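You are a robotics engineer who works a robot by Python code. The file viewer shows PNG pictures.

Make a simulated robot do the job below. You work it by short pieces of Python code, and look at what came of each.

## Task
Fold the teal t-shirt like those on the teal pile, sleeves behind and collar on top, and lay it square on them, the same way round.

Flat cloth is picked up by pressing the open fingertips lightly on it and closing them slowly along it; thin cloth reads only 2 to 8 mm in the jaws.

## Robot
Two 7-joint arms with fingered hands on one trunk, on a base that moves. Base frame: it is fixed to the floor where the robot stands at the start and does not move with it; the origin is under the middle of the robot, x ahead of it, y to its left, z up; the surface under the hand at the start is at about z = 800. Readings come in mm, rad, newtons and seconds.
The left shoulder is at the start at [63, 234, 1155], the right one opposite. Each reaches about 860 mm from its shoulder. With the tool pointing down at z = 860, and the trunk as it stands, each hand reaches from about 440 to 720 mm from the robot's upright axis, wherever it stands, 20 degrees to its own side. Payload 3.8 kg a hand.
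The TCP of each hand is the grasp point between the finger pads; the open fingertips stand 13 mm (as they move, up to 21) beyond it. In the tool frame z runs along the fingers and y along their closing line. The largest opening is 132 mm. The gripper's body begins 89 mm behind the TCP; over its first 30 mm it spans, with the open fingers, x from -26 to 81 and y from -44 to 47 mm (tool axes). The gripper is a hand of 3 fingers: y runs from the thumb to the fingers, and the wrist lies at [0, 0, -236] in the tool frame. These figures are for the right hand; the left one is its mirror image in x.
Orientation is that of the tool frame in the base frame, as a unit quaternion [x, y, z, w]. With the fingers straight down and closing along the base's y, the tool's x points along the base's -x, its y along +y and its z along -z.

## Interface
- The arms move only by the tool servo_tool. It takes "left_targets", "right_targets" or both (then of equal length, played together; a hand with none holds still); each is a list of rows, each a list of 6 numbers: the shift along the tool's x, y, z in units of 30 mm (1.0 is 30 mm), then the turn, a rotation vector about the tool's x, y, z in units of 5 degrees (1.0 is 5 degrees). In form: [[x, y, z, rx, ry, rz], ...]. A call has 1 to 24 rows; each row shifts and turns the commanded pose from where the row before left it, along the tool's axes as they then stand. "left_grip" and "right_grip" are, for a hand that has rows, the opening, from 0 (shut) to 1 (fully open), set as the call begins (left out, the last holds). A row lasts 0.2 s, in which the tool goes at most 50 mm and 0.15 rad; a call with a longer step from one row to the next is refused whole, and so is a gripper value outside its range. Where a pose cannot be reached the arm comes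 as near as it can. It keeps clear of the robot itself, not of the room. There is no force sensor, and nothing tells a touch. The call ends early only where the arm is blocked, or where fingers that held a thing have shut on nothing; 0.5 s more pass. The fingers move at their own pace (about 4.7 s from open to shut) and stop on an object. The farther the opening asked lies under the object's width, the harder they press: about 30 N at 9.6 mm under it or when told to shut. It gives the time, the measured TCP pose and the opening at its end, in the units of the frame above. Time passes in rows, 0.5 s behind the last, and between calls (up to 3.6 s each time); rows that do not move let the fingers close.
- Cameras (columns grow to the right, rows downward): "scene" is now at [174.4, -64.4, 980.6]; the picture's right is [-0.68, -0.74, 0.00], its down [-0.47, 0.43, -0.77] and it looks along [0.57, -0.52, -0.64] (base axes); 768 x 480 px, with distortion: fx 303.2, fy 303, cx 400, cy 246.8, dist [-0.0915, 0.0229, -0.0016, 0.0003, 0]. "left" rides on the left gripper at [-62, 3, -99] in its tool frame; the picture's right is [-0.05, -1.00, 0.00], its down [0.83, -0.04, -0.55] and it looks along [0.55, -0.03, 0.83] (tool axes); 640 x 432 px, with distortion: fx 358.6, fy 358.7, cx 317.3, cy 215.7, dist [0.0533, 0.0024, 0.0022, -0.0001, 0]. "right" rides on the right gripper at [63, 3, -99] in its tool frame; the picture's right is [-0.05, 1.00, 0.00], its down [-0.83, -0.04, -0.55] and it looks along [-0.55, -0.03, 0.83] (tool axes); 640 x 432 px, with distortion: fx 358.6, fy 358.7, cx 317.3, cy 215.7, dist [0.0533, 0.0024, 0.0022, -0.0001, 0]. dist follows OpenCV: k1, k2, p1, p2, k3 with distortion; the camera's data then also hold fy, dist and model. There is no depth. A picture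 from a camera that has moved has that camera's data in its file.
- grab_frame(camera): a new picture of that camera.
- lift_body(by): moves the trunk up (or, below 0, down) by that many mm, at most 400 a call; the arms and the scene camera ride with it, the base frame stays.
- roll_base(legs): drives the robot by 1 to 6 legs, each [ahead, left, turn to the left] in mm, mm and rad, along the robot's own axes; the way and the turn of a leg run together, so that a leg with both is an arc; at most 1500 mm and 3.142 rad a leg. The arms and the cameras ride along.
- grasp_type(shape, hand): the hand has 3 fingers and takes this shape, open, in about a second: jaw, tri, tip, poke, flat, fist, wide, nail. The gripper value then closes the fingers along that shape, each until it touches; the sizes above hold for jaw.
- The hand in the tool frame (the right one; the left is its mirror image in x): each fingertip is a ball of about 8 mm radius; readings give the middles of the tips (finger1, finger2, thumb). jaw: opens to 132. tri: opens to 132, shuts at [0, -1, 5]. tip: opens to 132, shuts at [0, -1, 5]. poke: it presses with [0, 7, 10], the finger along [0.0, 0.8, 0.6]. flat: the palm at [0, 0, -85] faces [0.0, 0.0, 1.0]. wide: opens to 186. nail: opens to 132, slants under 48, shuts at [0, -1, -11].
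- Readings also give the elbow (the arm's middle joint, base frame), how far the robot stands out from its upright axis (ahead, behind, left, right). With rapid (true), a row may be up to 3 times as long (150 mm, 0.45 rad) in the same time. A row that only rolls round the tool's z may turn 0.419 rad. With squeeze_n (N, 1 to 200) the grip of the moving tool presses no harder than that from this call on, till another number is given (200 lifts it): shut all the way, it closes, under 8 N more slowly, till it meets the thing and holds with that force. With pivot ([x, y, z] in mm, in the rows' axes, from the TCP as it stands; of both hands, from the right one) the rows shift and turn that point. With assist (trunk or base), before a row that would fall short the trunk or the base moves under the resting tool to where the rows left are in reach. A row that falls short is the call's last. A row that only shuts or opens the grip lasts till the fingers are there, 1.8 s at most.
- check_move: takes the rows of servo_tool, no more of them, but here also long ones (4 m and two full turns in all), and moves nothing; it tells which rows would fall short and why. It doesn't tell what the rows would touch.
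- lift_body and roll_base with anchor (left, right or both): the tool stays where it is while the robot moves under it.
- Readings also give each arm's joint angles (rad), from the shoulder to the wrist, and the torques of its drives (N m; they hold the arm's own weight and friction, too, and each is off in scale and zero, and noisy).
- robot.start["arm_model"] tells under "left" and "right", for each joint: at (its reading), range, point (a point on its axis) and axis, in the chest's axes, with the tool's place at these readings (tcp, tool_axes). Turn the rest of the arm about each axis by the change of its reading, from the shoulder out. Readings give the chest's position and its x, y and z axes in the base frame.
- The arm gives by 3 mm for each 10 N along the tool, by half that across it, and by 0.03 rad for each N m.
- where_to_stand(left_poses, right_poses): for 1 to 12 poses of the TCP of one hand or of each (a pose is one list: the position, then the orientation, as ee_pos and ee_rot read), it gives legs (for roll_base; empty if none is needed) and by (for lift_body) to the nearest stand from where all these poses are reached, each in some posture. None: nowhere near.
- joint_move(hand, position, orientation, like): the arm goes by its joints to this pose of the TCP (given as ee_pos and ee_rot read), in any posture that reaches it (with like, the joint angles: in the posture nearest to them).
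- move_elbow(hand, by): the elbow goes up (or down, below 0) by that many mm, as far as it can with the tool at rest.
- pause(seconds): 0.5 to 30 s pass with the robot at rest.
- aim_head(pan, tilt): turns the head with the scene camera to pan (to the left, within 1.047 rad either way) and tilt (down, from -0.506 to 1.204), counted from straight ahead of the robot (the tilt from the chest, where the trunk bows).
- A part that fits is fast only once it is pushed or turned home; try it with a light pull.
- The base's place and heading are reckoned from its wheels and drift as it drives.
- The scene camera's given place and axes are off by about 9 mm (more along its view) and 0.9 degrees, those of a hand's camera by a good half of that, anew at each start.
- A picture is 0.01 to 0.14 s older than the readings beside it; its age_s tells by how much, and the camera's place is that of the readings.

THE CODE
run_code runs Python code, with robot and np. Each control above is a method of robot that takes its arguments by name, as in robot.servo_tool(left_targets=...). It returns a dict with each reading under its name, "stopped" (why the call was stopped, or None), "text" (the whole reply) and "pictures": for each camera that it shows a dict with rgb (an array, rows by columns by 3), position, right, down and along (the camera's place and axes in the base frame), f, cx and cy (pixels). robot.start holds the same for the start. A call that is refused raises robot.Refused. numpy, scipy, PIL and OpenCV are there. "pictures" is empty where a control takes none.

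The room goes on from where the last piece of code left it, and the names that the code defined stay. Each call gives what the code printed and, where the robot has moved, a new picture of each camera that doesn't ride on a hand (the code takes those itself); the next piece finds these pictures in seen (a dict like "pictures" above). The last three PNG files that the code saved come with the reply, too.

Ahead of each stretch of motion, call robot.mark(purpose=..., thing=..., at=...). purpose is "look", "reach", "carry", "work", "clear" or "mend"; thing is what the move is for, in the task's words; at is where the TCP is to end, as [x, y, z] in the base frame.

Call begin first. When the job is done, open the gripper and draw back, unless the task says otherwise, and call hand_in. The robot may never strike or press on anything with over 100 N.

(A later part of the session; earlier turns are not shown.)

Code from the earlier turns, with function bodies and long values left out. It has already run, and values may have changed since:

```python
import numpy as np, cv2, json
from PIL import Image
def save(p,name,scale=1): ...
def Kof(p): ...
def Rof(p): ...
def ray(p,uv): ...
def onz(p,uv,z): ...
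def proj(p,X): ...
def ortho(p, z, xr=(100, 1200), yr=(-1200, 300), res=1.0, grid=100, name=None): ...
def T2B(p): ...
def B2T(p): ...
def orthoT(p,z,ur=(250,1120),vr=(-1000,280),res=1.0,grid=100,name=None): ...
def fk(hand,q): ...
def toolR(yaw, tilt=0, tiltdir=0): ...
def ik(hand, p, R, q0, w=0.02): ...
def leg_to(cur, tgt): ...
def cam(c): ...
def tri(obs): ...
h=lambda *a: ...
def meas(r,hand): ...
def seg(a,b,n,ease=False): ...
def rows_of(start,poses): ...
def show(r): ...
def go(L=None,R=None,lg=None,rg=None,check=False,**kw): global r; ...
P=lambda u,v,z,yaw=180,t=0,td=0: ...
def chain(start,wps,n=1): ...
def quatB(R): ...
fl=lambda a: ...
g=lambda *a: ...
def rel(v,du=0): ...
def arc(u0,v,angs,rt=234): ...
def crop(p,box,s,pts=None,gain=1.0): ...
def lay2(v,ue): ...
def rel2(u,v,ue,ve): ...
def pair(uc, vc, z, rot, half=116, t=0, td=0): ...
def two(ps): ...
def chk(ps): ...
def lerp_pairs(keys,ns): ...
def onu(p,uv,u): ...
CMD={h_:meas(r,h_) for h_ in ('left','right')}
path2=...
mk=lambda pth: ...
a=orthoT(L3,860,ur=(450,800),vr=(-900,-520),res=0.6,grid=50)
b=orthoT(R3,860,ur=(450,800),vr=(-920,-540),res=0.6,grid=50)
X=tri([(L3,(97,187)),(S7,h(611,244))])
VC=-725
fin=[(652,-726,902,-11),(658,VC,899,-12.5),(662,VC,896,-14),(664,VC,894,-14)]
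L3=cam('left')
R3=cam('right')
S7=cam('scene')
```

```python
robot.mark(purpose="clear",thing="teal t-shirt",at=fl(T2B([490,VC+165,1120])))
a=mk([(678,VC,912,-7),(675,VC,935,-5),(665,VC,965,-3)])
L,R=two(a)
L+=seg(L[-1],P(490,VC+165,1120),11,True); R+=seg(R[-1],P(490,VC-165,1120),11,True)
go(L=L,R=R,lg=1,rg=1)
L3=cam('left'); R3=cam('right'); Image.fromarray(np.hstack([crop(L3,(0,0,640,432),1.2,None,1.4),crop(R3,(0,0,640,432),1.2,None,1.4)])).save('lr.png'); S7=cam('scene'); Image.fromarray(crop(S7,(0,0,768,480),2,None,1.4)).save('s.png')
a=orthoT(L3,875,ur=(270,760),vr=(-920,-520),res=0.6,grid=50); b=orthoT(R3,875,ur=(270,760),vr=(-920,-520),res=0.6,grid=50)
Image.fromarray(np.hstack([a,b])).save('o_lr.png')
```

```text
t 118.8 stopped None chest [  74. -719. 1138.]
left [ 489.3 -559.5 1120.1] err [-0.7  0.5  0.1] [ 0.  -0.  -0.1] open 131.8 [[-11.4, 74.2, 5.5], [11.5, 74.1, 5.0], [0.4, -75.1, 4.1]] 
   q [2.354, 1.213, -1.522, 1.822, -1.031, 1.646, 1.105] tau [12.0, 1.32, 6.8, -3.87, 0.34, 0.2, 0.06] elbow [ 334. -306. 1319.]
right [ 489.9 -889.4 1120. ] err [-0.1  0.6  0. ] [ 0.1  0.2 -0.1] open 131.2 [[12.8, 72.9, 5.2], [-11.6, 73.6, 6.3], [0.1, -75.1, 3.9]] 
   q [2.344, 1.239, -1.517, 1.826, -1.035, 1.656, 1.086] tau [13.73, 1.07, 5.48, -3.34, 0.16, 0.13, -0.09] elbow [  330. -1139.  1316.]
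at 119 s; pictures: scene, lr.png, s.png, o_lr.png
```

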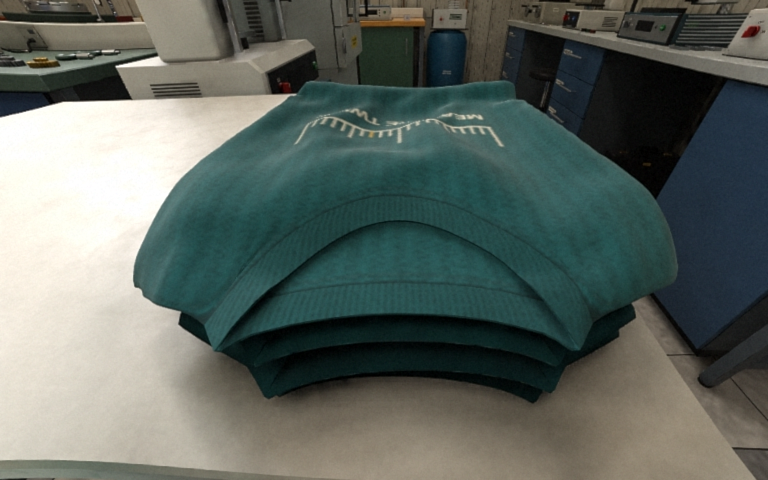

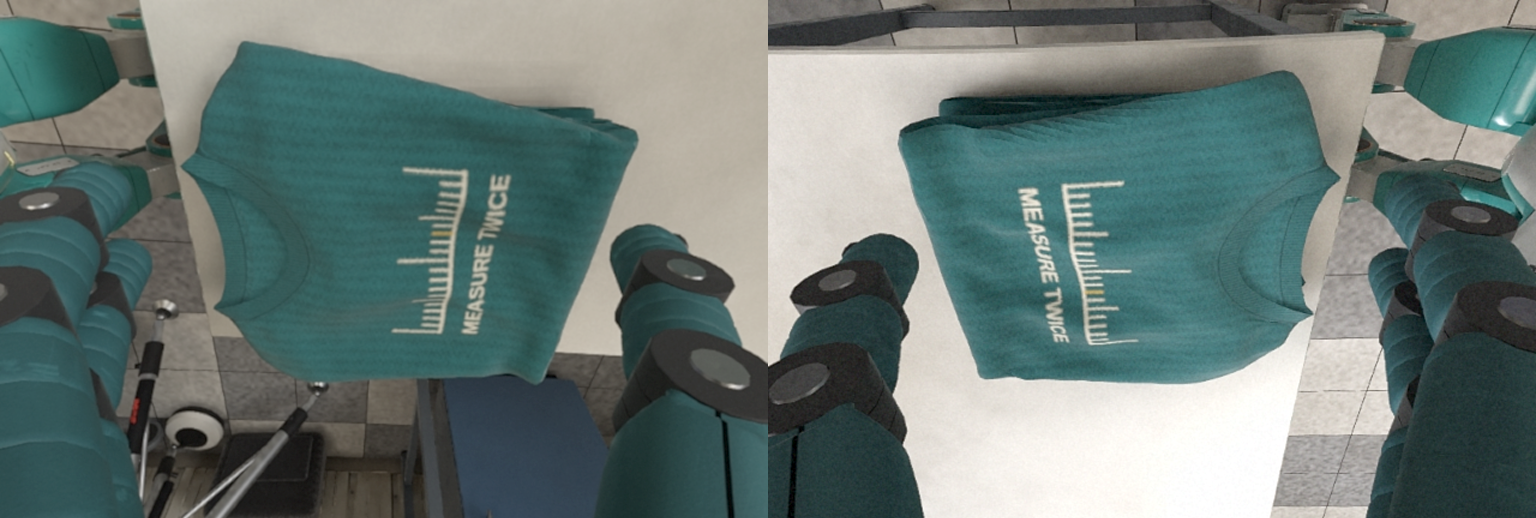

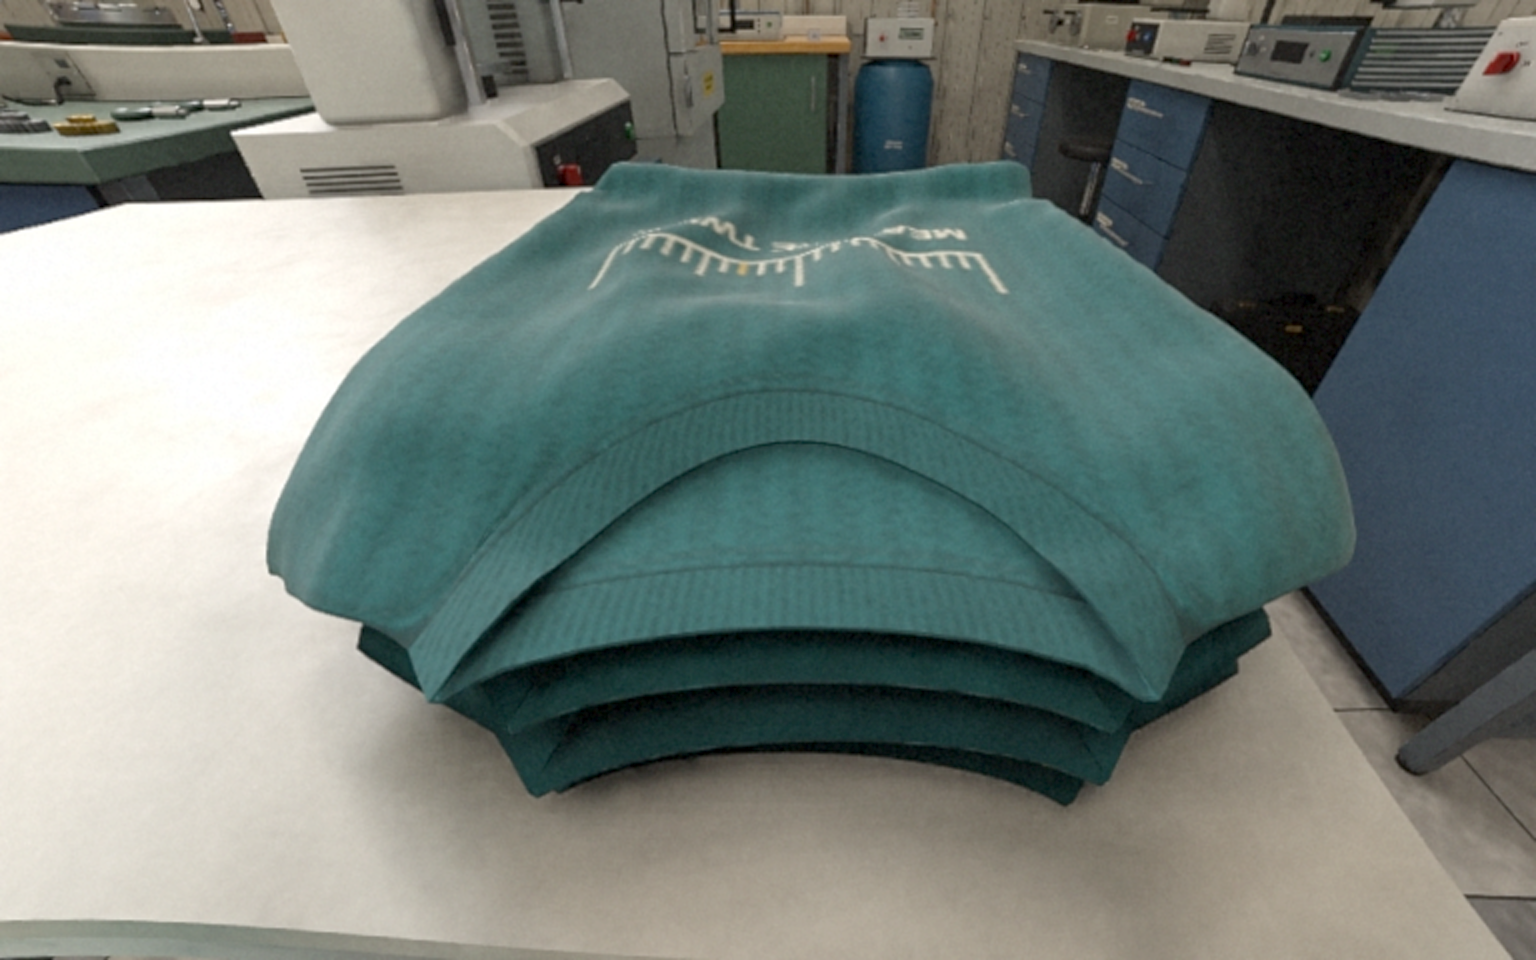

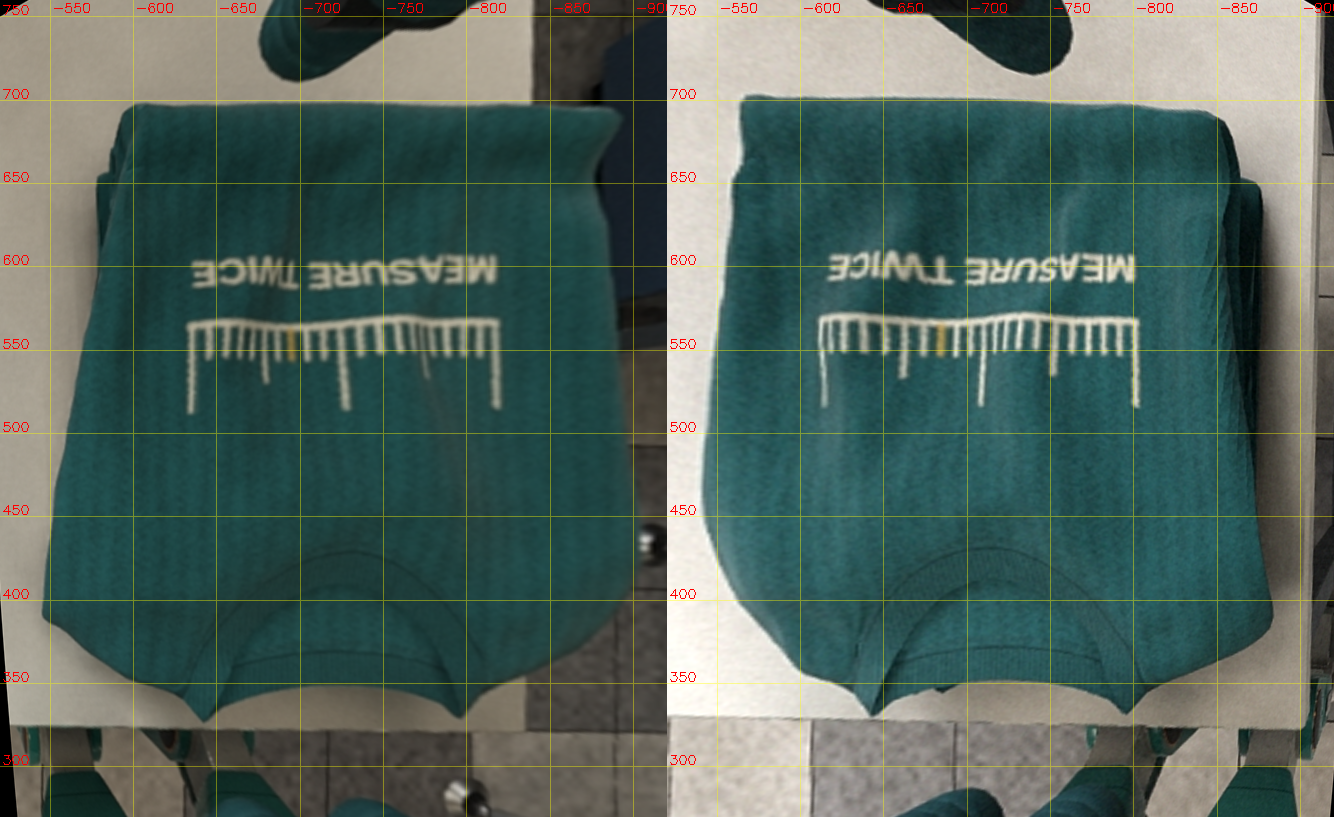

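```python
def avg(c,n=4):
    ps=[cam(c) for _ in range(n)]; p=dict(ps[0]); p['rgb']=np.mean([q['rgb'].astype(float) for q in ps],0).astype(np.uint8); return p
L4=avg('left'); R4=avg('right'); S9=avg('scene')
k=lambda x,y:((x+.5)/1.2-.5,(y+.5)/1.2-.5); kr=lambda x,y:k(x-768,y)
print('L collar pt',tri([(L4,k(183,166)),(R4,kr(1312,314)),(S9,h(433,702))]))
print('R collar pt',tri([(L4,k(215,309)),(R4,kr(1339,178)),(S9,h(1152,700))]))
print('L corner',tri([(L4,k(243,42)),(S9,h(269,572))]))
print('R corner',tri([(R4,kr(1288,72)),(S9,h(1352,555))]))
print('ruler L',tri([(L4,k(468,171)),(R4,kr(1089,345))]),'ruler R',tri([(L4,k(441,333)),(R4,kr(1063,185))]))
print('ruler mid tip',tri([(L4,k(398,263)),(R4,kr(1129,271)),(S9,h(799,286))]))
print('far L',tri([(L4,k(636,133)),(R4,kr(980,377)),(S9,h(612,165))]),'far R',tri([(L4,k(543,381)),(R4,kr(902,132)),(S9,h(1025,165))]))
print('pile shoulder corners',B2T(onz(S9,[h(358,648),h(362,625),h(1271,633),h(1238,668)],825)).round())
print('pile low edge',B2T(onz(L4,[k(590,109)],808)).round(),B2T(onz(R4,[kr(943,100)],808)).round())
Image.fromarray(crop(L4,(120,0,560,200),3.4,None,1.6)).save('l.png'); Image.fromarray(crop(R4,(80,20,520,220),3.4,None,1.6)).save('r.png')
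```

```text
L collar pt (array([ 325.3, -640.9,  867.8]), [np.float64(4.1), np.float64(4.0), np.float64(12.8)])
R collar pt (array([ 326.9, -795.5,  868. ]), [np.float64(4.9), np.float64(4.8), np.float64(14.6)])
L corner (array([ 379.8, -549.2,  841.6]), [np.float64(2.8), np.float64(4.2)])
R corner (array([ 376.8, -880.7,  854.9]), [np.float64(6.1), np.float64(10.1)])
ruler L (array([ 564.9, -626.7,  891.5]), [np.float64(1.4), np.float64(1.1)]) ruler R (array([ 565.3, -807.2,  887.6]), [np.float64(0.3), np.float64(0.4)])
ruler mid tip (array([ 515. , -718.7,  884.4]), [np.float64(3.7), np.float64(3.6), np.float64(5.7)])
far L (array([ 686. , -592.6,  895.9]), [np.float64(5.3), np.float64(2.5), np.float64(2.1)]) far R (array([ 677.2, -859.8,  898.8]), [np.float64(3.9), np.float64(5.7), np.float64(1.9)])
pile shoulder corners [[ 362. -580.  825.]
 [ 371. -576.  825.]
 [ 368. -871.  825.]
 [ 355. -852.  825.]]
pile low edge [[ 684. -595.  808.]] [[ 678. -860.  808.]]
at 119 s; pictures: l.png, r.png
```

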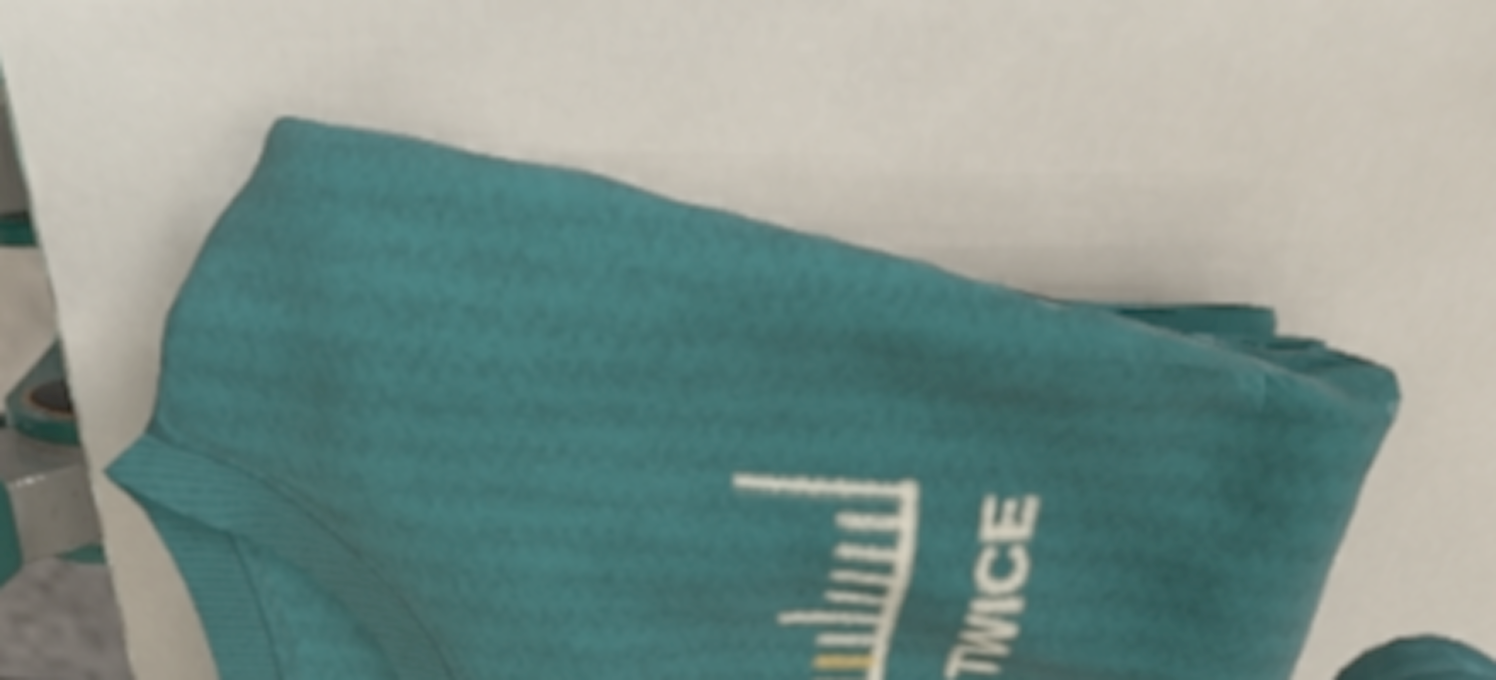

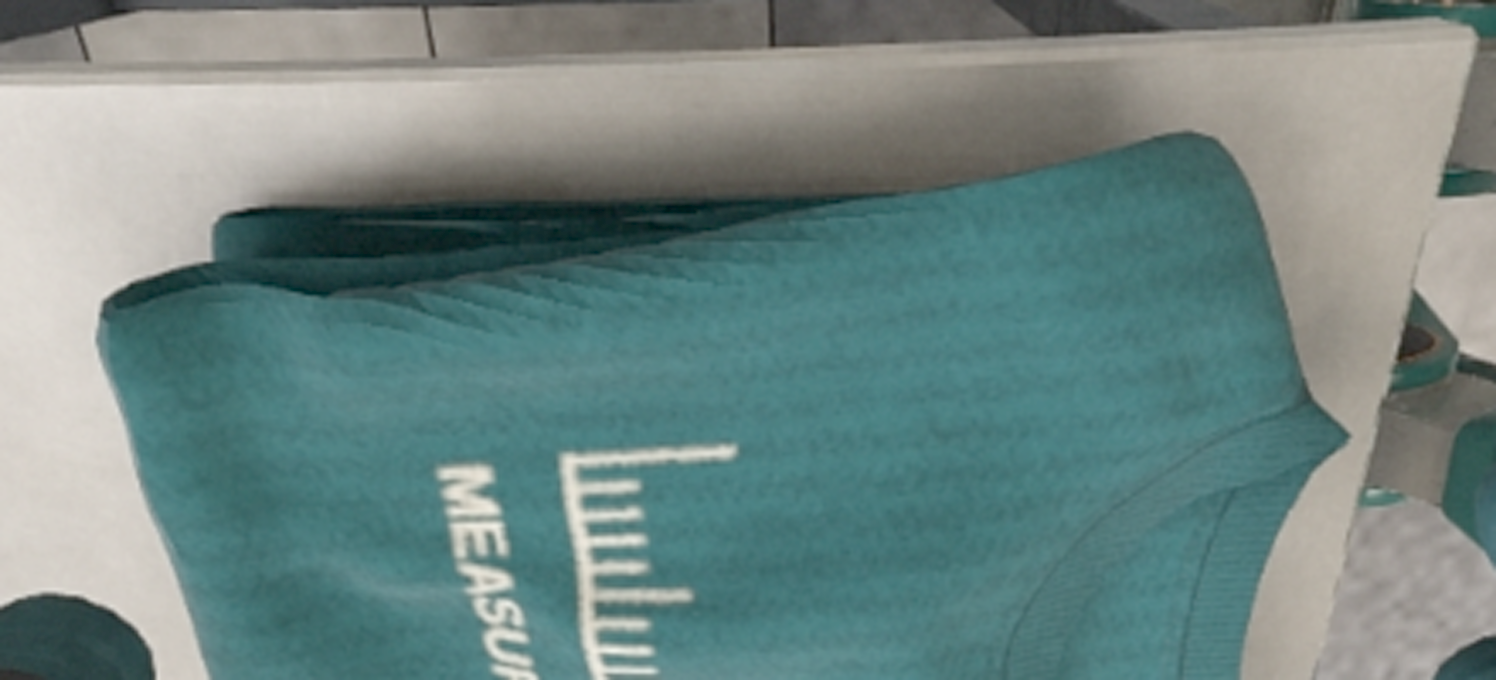

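```python
robot.mark(purpose="mend",thing="teal t-shirt",at=fl(T2B([472,-500,850])))
L=seg(CMD['left'],P(478,-505,1010),4)+seg(P(478,-505,1010),P(472,-500,852),7,True)
R=seg(CMD['right'],P(478,-925,1010),4)+seg(P(478,-925,1010),P(472,-932,852),7,True)
c=go(L=L,R=R,check=True)
if 'every row' in c['text']:
    go(L=L,R=R,lg=0.66,rg=0.66)
    L5=avg('left',3); R5=avg('right',3); S10=avg('scene',2)
    Image.fromarray(crop(L5,(0,0,640,432),2,None,1.6)).save('l.png'); Image.fromarray(crop(R5,(0,0,640,432),2,None,1.6)).save('r.png')
```

```text
every row is in reach
left fingertips at the last pose, as now bent (base frame): [[177.0, -604.0, 846.0], [167.0, -626.0, 846.0], [309.0, -673.0, 847.0]]
right fingertips at the last pose, as now bent (base frame): [[0.0, -1025.0, 846.0], [9.0, -1002.0, 845.0], [141.0, -1071.0, 848.0]]
t 121.4 stopped None chest [  74. -719. 1139.]
left [ 471.5 -499.7  851.7] err [-0.5  0.3 -0.3] [-0.1  0.1  0.1] open 85.7 [[-11.8, 51.4, 5.4], [12.1, 52.5, 5.5], [0.5, -53.1, 3.4]] 
   q [1.869, 1.288, -1.749, 2.108, -1.56, 1.147, 1.192] tau [11.73, 3.7, 6.86, -1.23, 0.28, 0.07, 0.04] elbow [ 344. -259. 1210.]
right [ 472.  -931.6  851.6] err [ 0.   0.4 -0.4] [ 0.  -0.2 -0.2] open 86.4 [[11.9, 51.5, 4.8], [-12.3, 50.4, 6.3], [-0.3, -53.0, 4.1]] 
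   q [1.901, 1.264, -1.782, 2.108, -1.562, 1.129, 1.216] tau [13.81, 3.76, 5.7, -1.19, -0.05, -0.07, 0.04] elbow [  349. -1174.  1215.]
at 121 s; pictures: scene, l.png, r.png
```

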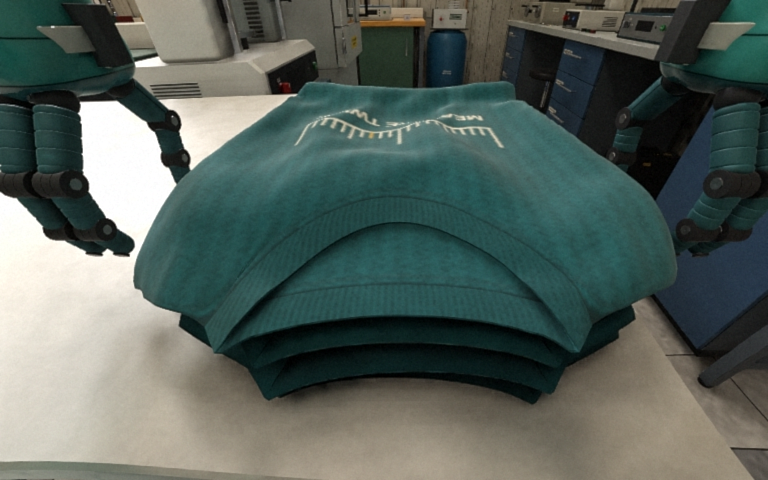

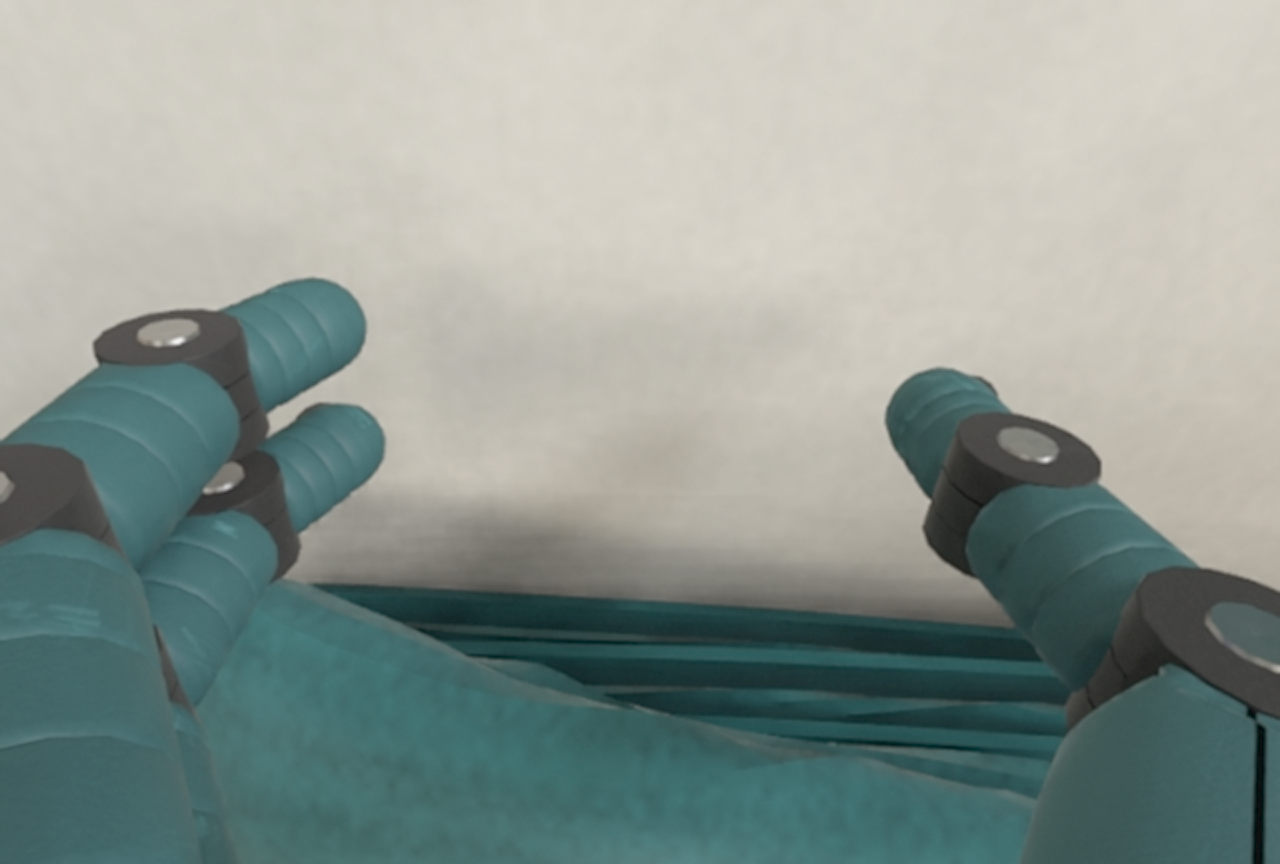

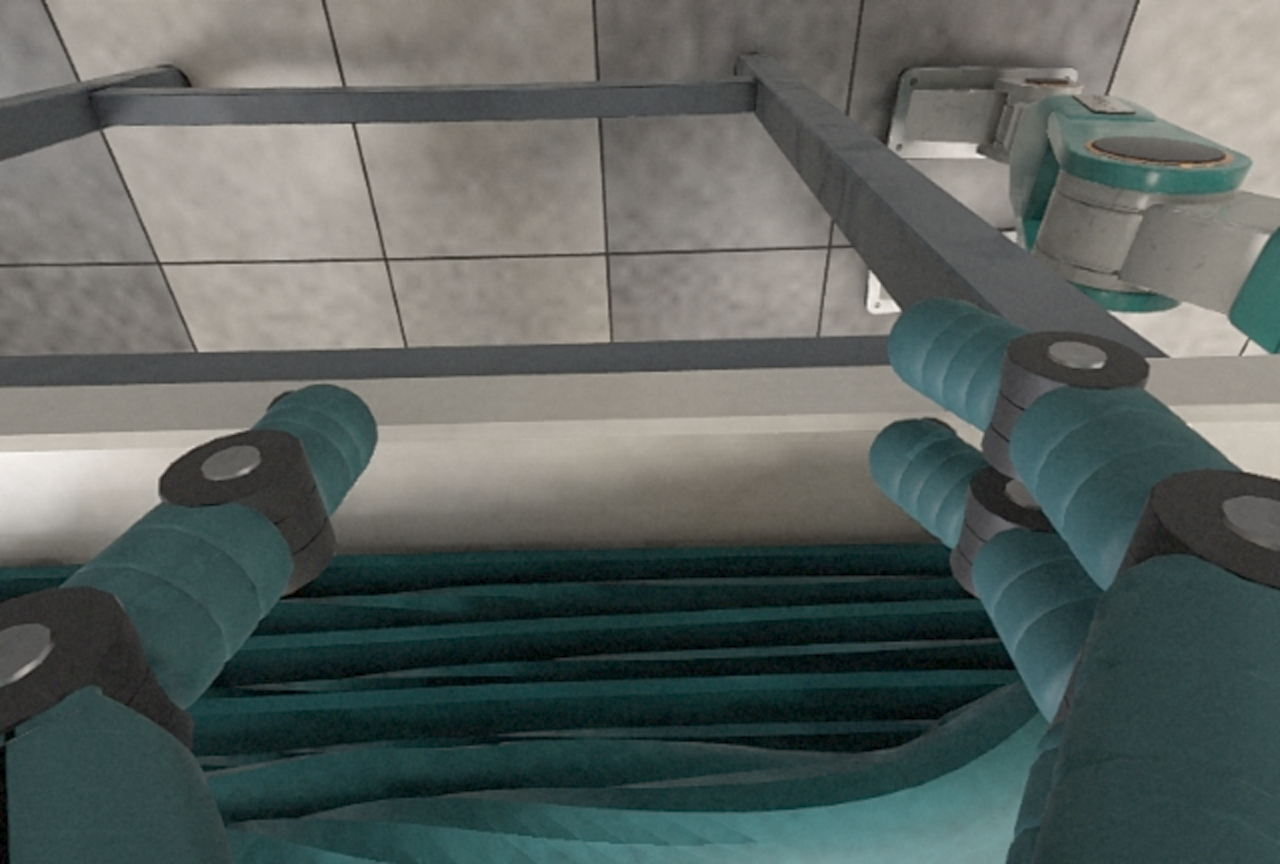

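```python
robot.mark(purpose="mend",thing="teal t-shirt",at=fl(T2B([470,-575,872])))
Lk=[(-515,851,178),(-528,850,176),(-538,850,175),(-547,851,175),(-554,853,175),(-559,857,175),(-563,862,175),(-567,867,175),(-571,871,175),(-575,873,175)]
Rk=[(-920,851),(-910,851),(-902,852),(-896,853),(-891,855),(-887,858),(-883,862),(-879,867),(-875,871),(-871,873)]
go(L=[P(470,v,z,y) for v,z,y in Lk],R=[P(470,v,z) for v,z in Rk])
L5=avg('left',2); R5=avg('right',2); S10=avg('scene',2)
Image.fromarray(np.hstack([crop(L5,(0,0,640,432),1.2,None,1.5),crop(R5,(0,0,640,432),1.2,None,1.5)])).save('lr.png'); Image.fromarray(crop(S10,(60,40,740,420),2,None,1.4)).save('s.png')
```

```text
t 123.8 stopped None chest [  74. -719. 1139.]
left [ 469.1 -570.1  872.5] err [-0.9  4.9 -0.5] [ 0.7  0.4 -1.2] open 88.6 [[-11.8, 51.4, 5.4], [11.9, 53.7, 5.1], [0.2, -51.7, 4.1]] 
   q [1.943, 1.101, -1.705, 2.082, -1.508, 1.206, 1.248] tau [14.44, -0.64, 10.25, -1.6, 1.13, -3.04, 0.74] elbow [ 383. -308. 1217.]
right [ 469.1 -876.6  870.9] err [-0.9 -5.6 -2.1] [-1.  -0.2  1. ] open 86.8 [[11.9, 51.5, 4.8], [-11.8, 51.9, 5.4], [0.4, -51.8, 4.0]] 
   q [1.948, 1.121, -1.724, 2.096, -1.524, 1.196, 1.333] tau [17.93, 0.11, 10.66, -0.18, 1.19, -3.6, 0.74] elbow [  378. -1135.  1219.]
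at 126 s; pictures: scene, lr.png, s.png
```

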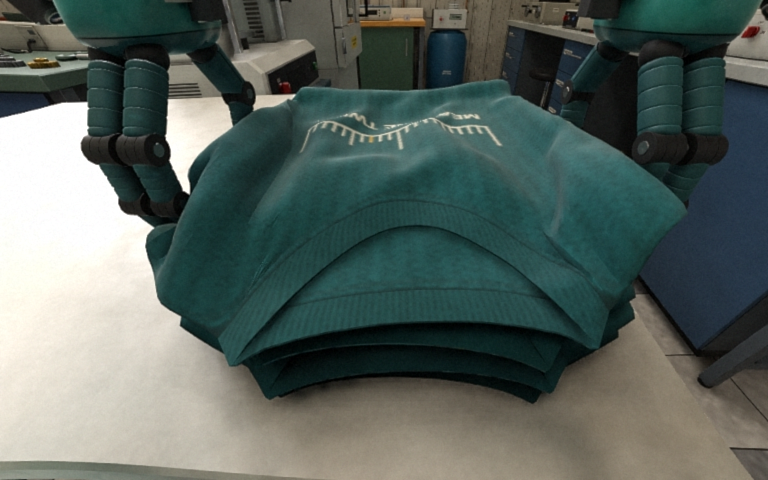

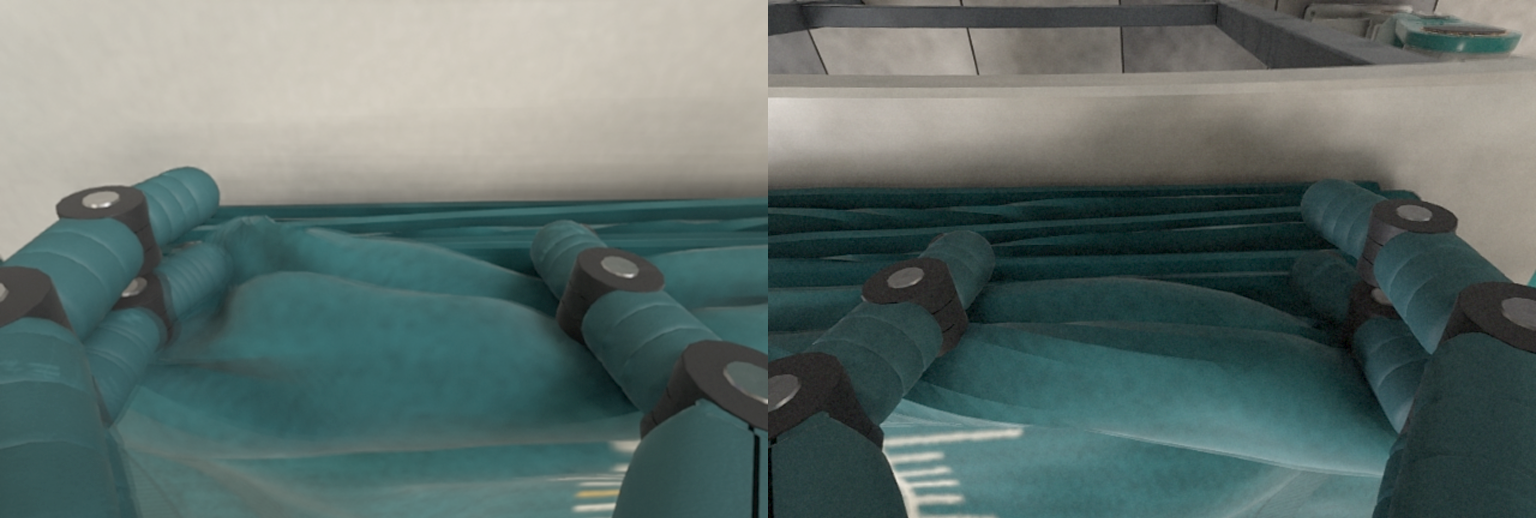

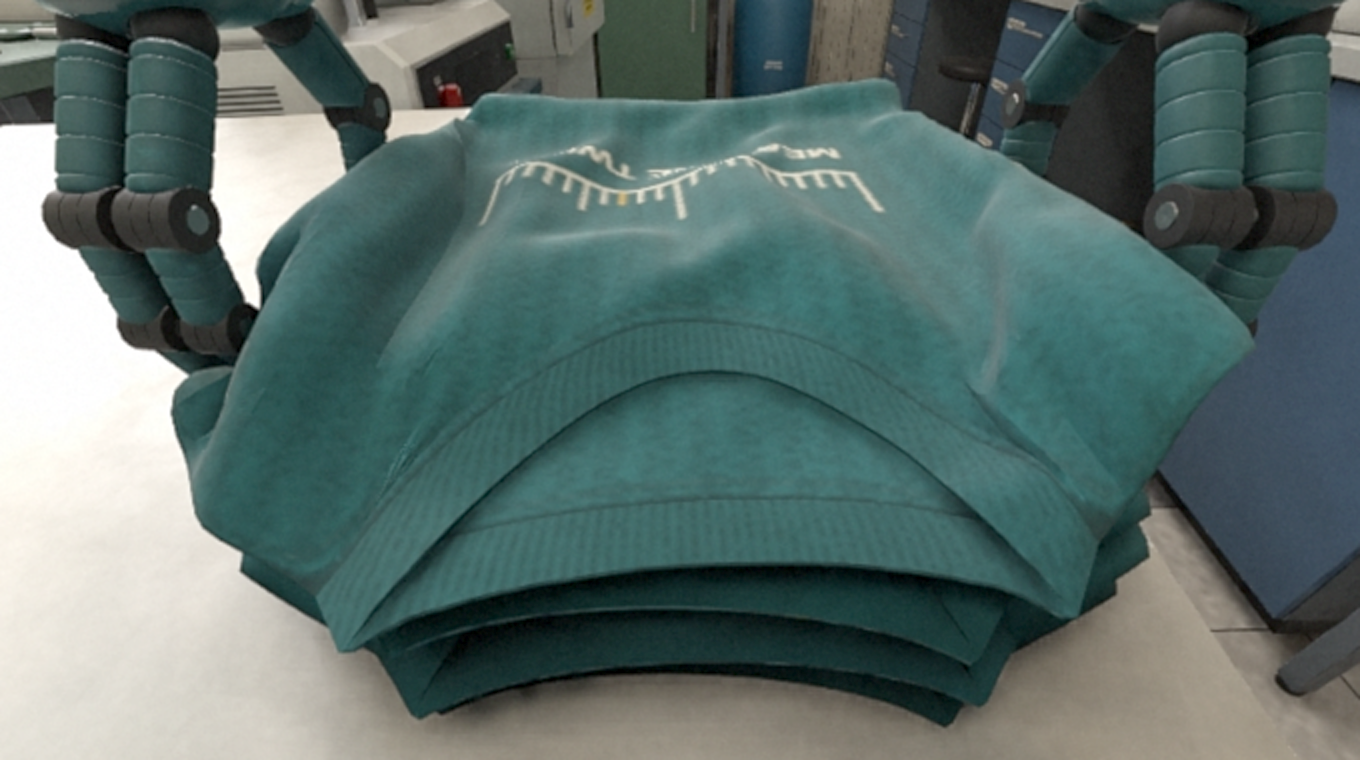

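```python
robot.mark(purpose="clear",thing="teal t-shirt",at=fl(T2B([485,-545,1100])))
L=[P(470,v,z,y) for v,z,y in [(-568,872,175),(-560,871,175),(-548,870,176),(-532,871,177),(-516,877,178),(-505,895,179),(-502,925,180)]]
R=[P(470,v,z) for v,z in [(-878,871),(-886,870),(-897,870),(-911,871),(-925,877),(-935,895),(-938,925)]]
L+=seg(L[-1],P(485,-545,1100),7,True); R+=seg(R[-1],P(485,-900,1100),7,True)
go(L=L,R=R,lg=0.75,rg=0.75)
def overview():
    global L6,R6,S11
    L6=avg('left',2); R6=avg('right',2); S11=avg('scene',2)
    a=orthoT(L6,870,ur=(270,760),vr=(-920,-520),res=0.6,grid=50); b=orthoT(R6,870,ur=(270,760),vr=(-920,-520),res=0.6,grid=50)
    Image.fromarray(np.hstack([a,b])).save('o_lr.png'); Image.fromarray(crop(S11,(60,40,740,420),2,None,1.4)).save('s.png')
overview()
```

```text
t 129.4 stopped None chest [  74. -719. 1139.]
left [ 484.6 -544.6 1100.1] err [-0.4  0.4  0.1] [ 0.3 -0.  -0.4] open 100.3 [[-11.6, 57.2, 5.9], [12.4, 57.3, 5.8], [-0.7, -57.8, 3.5]] 
   q [2.3, 1.26, -1.51, 1.887, -1.068, 1.623, 1.103] tau [12.15, 1.27, 6.66, -3.59, 0.17, 0.08, 0.08] elbow [ 329. -292. 1308.]
right [ 485.1 -899.5 1100.4] err [0.1 0.5 0.4] [0.2 0.  0.2] open 97.4 [[12.1, 56.9, 4.3], [-11.8, 56.5, 5.2], [-0.2, -58.2, 4.3]] 
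   q [2.307, 1.279, -1.525, 1.89, -1.065, 1.616, 1.086] tau [13.86, 1.26, 5.59, -2.78, -0.01, -0.09, -0.02] elbow [  325. -1151.  1308.]
at 129 s; pictures: scene, o_lr.png, s.png
```

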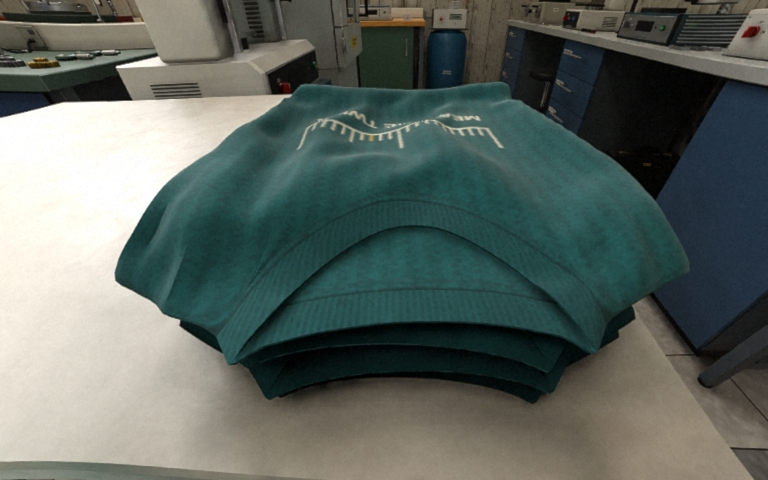

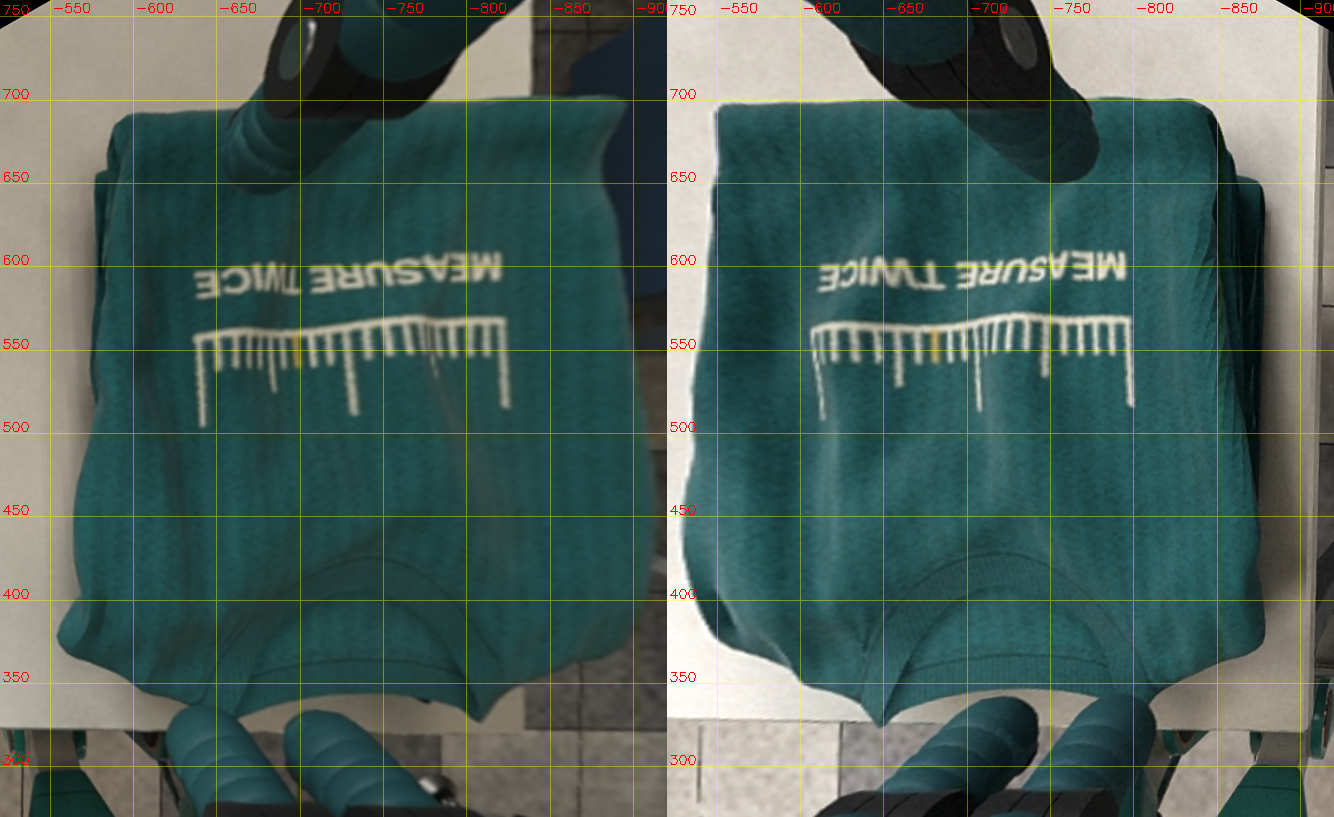

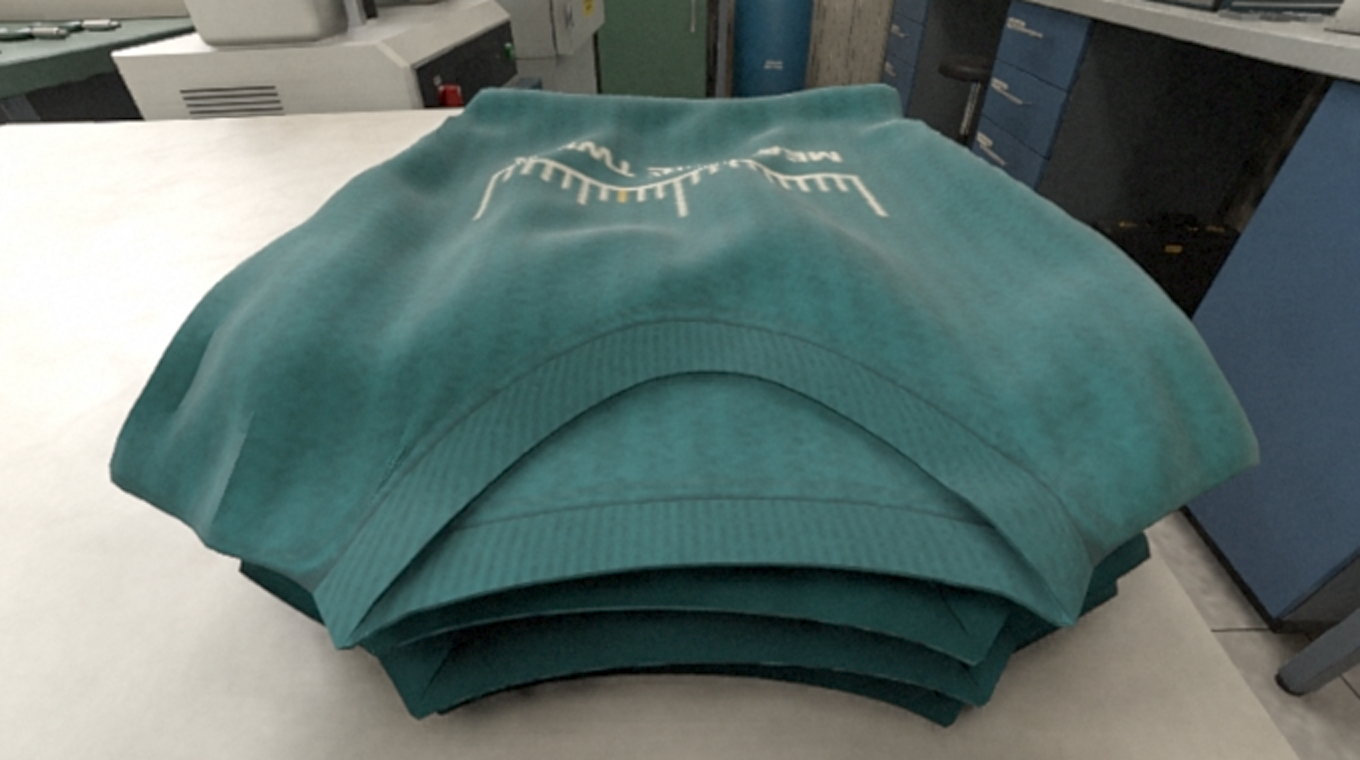

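```python
c2=lambda x,y:(60+(x+.5)/2-.5,40+(y+.5)/2-.5)
pl=lambda u,v:proj(L6,T2B([u,v,870]))[0]; pr=lambda u,v:proj(R6,T2B([u,v,870]))[0]
print('L corner',tri([(L6,pl(378,-555)),(S11,c2(112,470))]))
print('R corner',tri([(R6,pr(375,-878)),(S11,c2(1257,458))]))
print('collar R',tri([(L6,pl(327,-808)),(S11,c2(1068,625))]),'collar L',tri([(R6,pr(324,-648)),(S11,c2(348,648))]))
print('collar seam',tri([(L6,pl(426,-741)),(R6,pr(428,-718)),(S11,c2(705,320))]))
print('ruler L',tri([(L6,pl(560,-638)),(R6,pr(563,-608))]),'R',tri([(L6,pl(568,-823)),(R6,pr(569,-798))]))
# pile unmoved?
a=S7['rgb'][300:420,160:660].astype(float); 
for nm,box in (('left pt',(250,370,300,410)),('right pt',(510,375,570,412))):
    A_=cv2.cvtColor(S9['rgb'][box[1]:box[3],box[0]:box[2]],cv2.COLOR_RGB2GRAY).astype(np.float32); B_=cv2.cvtColor(S11['rgb'][box[1]:box[3],box[0]:box[2]],cv2.COLOR_RGB2GRAY).astype(np.float32)
    print(nm,cv2.phaseCorrelate(A_,B_))
Image.fromarray(np.hstack([crop(L6,(60,0,600,380),1.4,None,1.5),crop(R6,(40,0,580,380),1.4,None,1.5)])).save('lr.png')
```

```text
L corner (array([ 372.5, -555.1,  860.9]), [np.float64(4.3), np.float64(6.8)])
R corner (array([ 371.4, -879.3,  867.3]), [np.float64(4.3), np.float64(7.2)])
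collar R (array([ 324.4, -808.4,  863.4]), [np.float64(3.6), np.float64(10.3)]) collar L (array([ 319.8, -644.1,  861.4]), [np.float64(2.7), np.float64(7.8)])
collar seam (array([ 427.9, -728. ,  879.9]), [np.float64(3.7), np.float64(2.7), np.float64(6.8)])
ruler L (array([ 556.8, -629. ,  889.3]), [np.float64(1.5), np.float64(1.2)]) R (array([ 564.2, -806.2,  886.4]), [np.float64(0.4), np.float64(0.5)])
left pt ((0.591598765918615, 0.8817545465289669), 1.0331721358299255)
right pt ((0.119380280224334, 0.6012689322824976), 1.000097436507543)
at 129 s; pictures: lr.png
```

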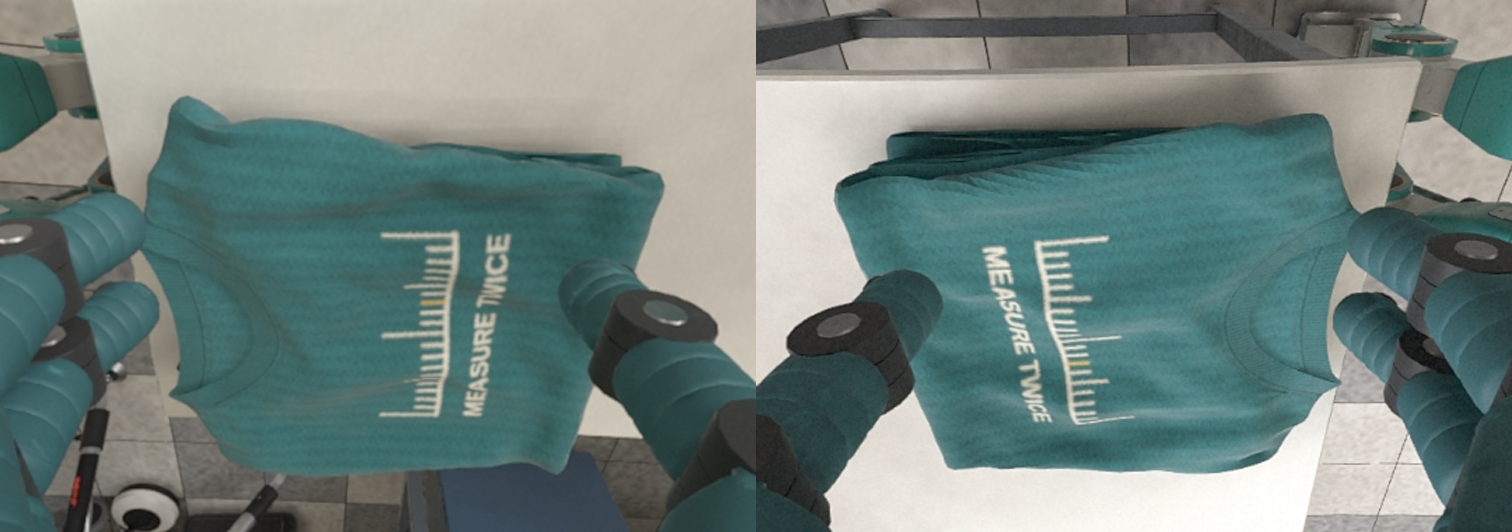

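```python
robot.mark(purpose="mend",thing="teal t-shirt",at=fl(T2B([426,-581,881])))
L=seg(CMD['left'],P(428,-512,890,174),8,True)+[P(426,v,z,172) for v,z in [(-518,872),(-528,865),(-540,865),(-550,868),(-557,873),(-563,878),(-569,880),(-575,881),(-581,881)]]
R=seg(CMD['right'],P(428,-925,892,183),8,True)+[P(426,v,z,184) for v,z in [(-918,875),(-909,868),(-900,868),(-892,871),(-886,875),(-880,878),(-875,880),(-870,881),(-865,881)]]
c=go(L=L,R=R,check=True)
if 'every row' in c['text']:
    go(L=L,R=R,lg=0.42,rg=0.42)
    L5=avg('left',2); R5=avg('right',2); S10=avg('scene',2)
    Image.fromarray(np.hstack([crop(L5,(0,0,640,432),1.2,None,1.5),crop(R5,(0,0,640,432),1.2,None,1.5)])).save('lr.png'); Image.fromarray(crop(S10,(60,40,740,420),2,None,1.4)).save('s.png')
```

```text
every row is in reach
left fingertips at the last pose, as now bent (base frame): [[123.0, -661.0, 875.0], [110.0, -681.0, 875.0], [216.0, -730.0, 877.0]]
right fingertips at the last pose, as now bent (base frame): [[-2.0, -955.0, 875.0], [6.0, -932.0, 874.0], [110.0, -981.0, 876.0]]
t 133.2 stopped None chest [  74. -719. 1139.]
left [ 425.6 -580.7  881.6] err [-0.4  0.3  0.6] [ 0.1 -0.1  0.1] open 54.7 [[-12.2, 34.7, 4.8], [12.6, 35.7, 5.8], [-0.6, -36.5, 4.1]] 
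   q [1.969, 1.117, -1.698, 2.243, -1.541, 1.201, 1.372] tau [12.11, 3.35, 6.44, -1.29, 0.13, -0.03, 0.03] elbow [ 379. -306. 1225.]
right [ 425.5 -865.   880.4] err [-0.5  0.  -0.6] [-0.2 -0.  -0.2] open 54.5 [[12.4, 34.6, 5.2], [-12.3, 34.8, 6.0], [0.0, -35.9, 3.3]] 
   q [1.986, 1.136, -1.73, 2.25, -1.539, 1.183, 1.428] tau [14.32, 3.48, 5.69, -0.65, 0.02, -0.14, -0.08] elbow [  375. -1137.  1229.]
at 133 s; pictures: scene, lr.png, s.png
```

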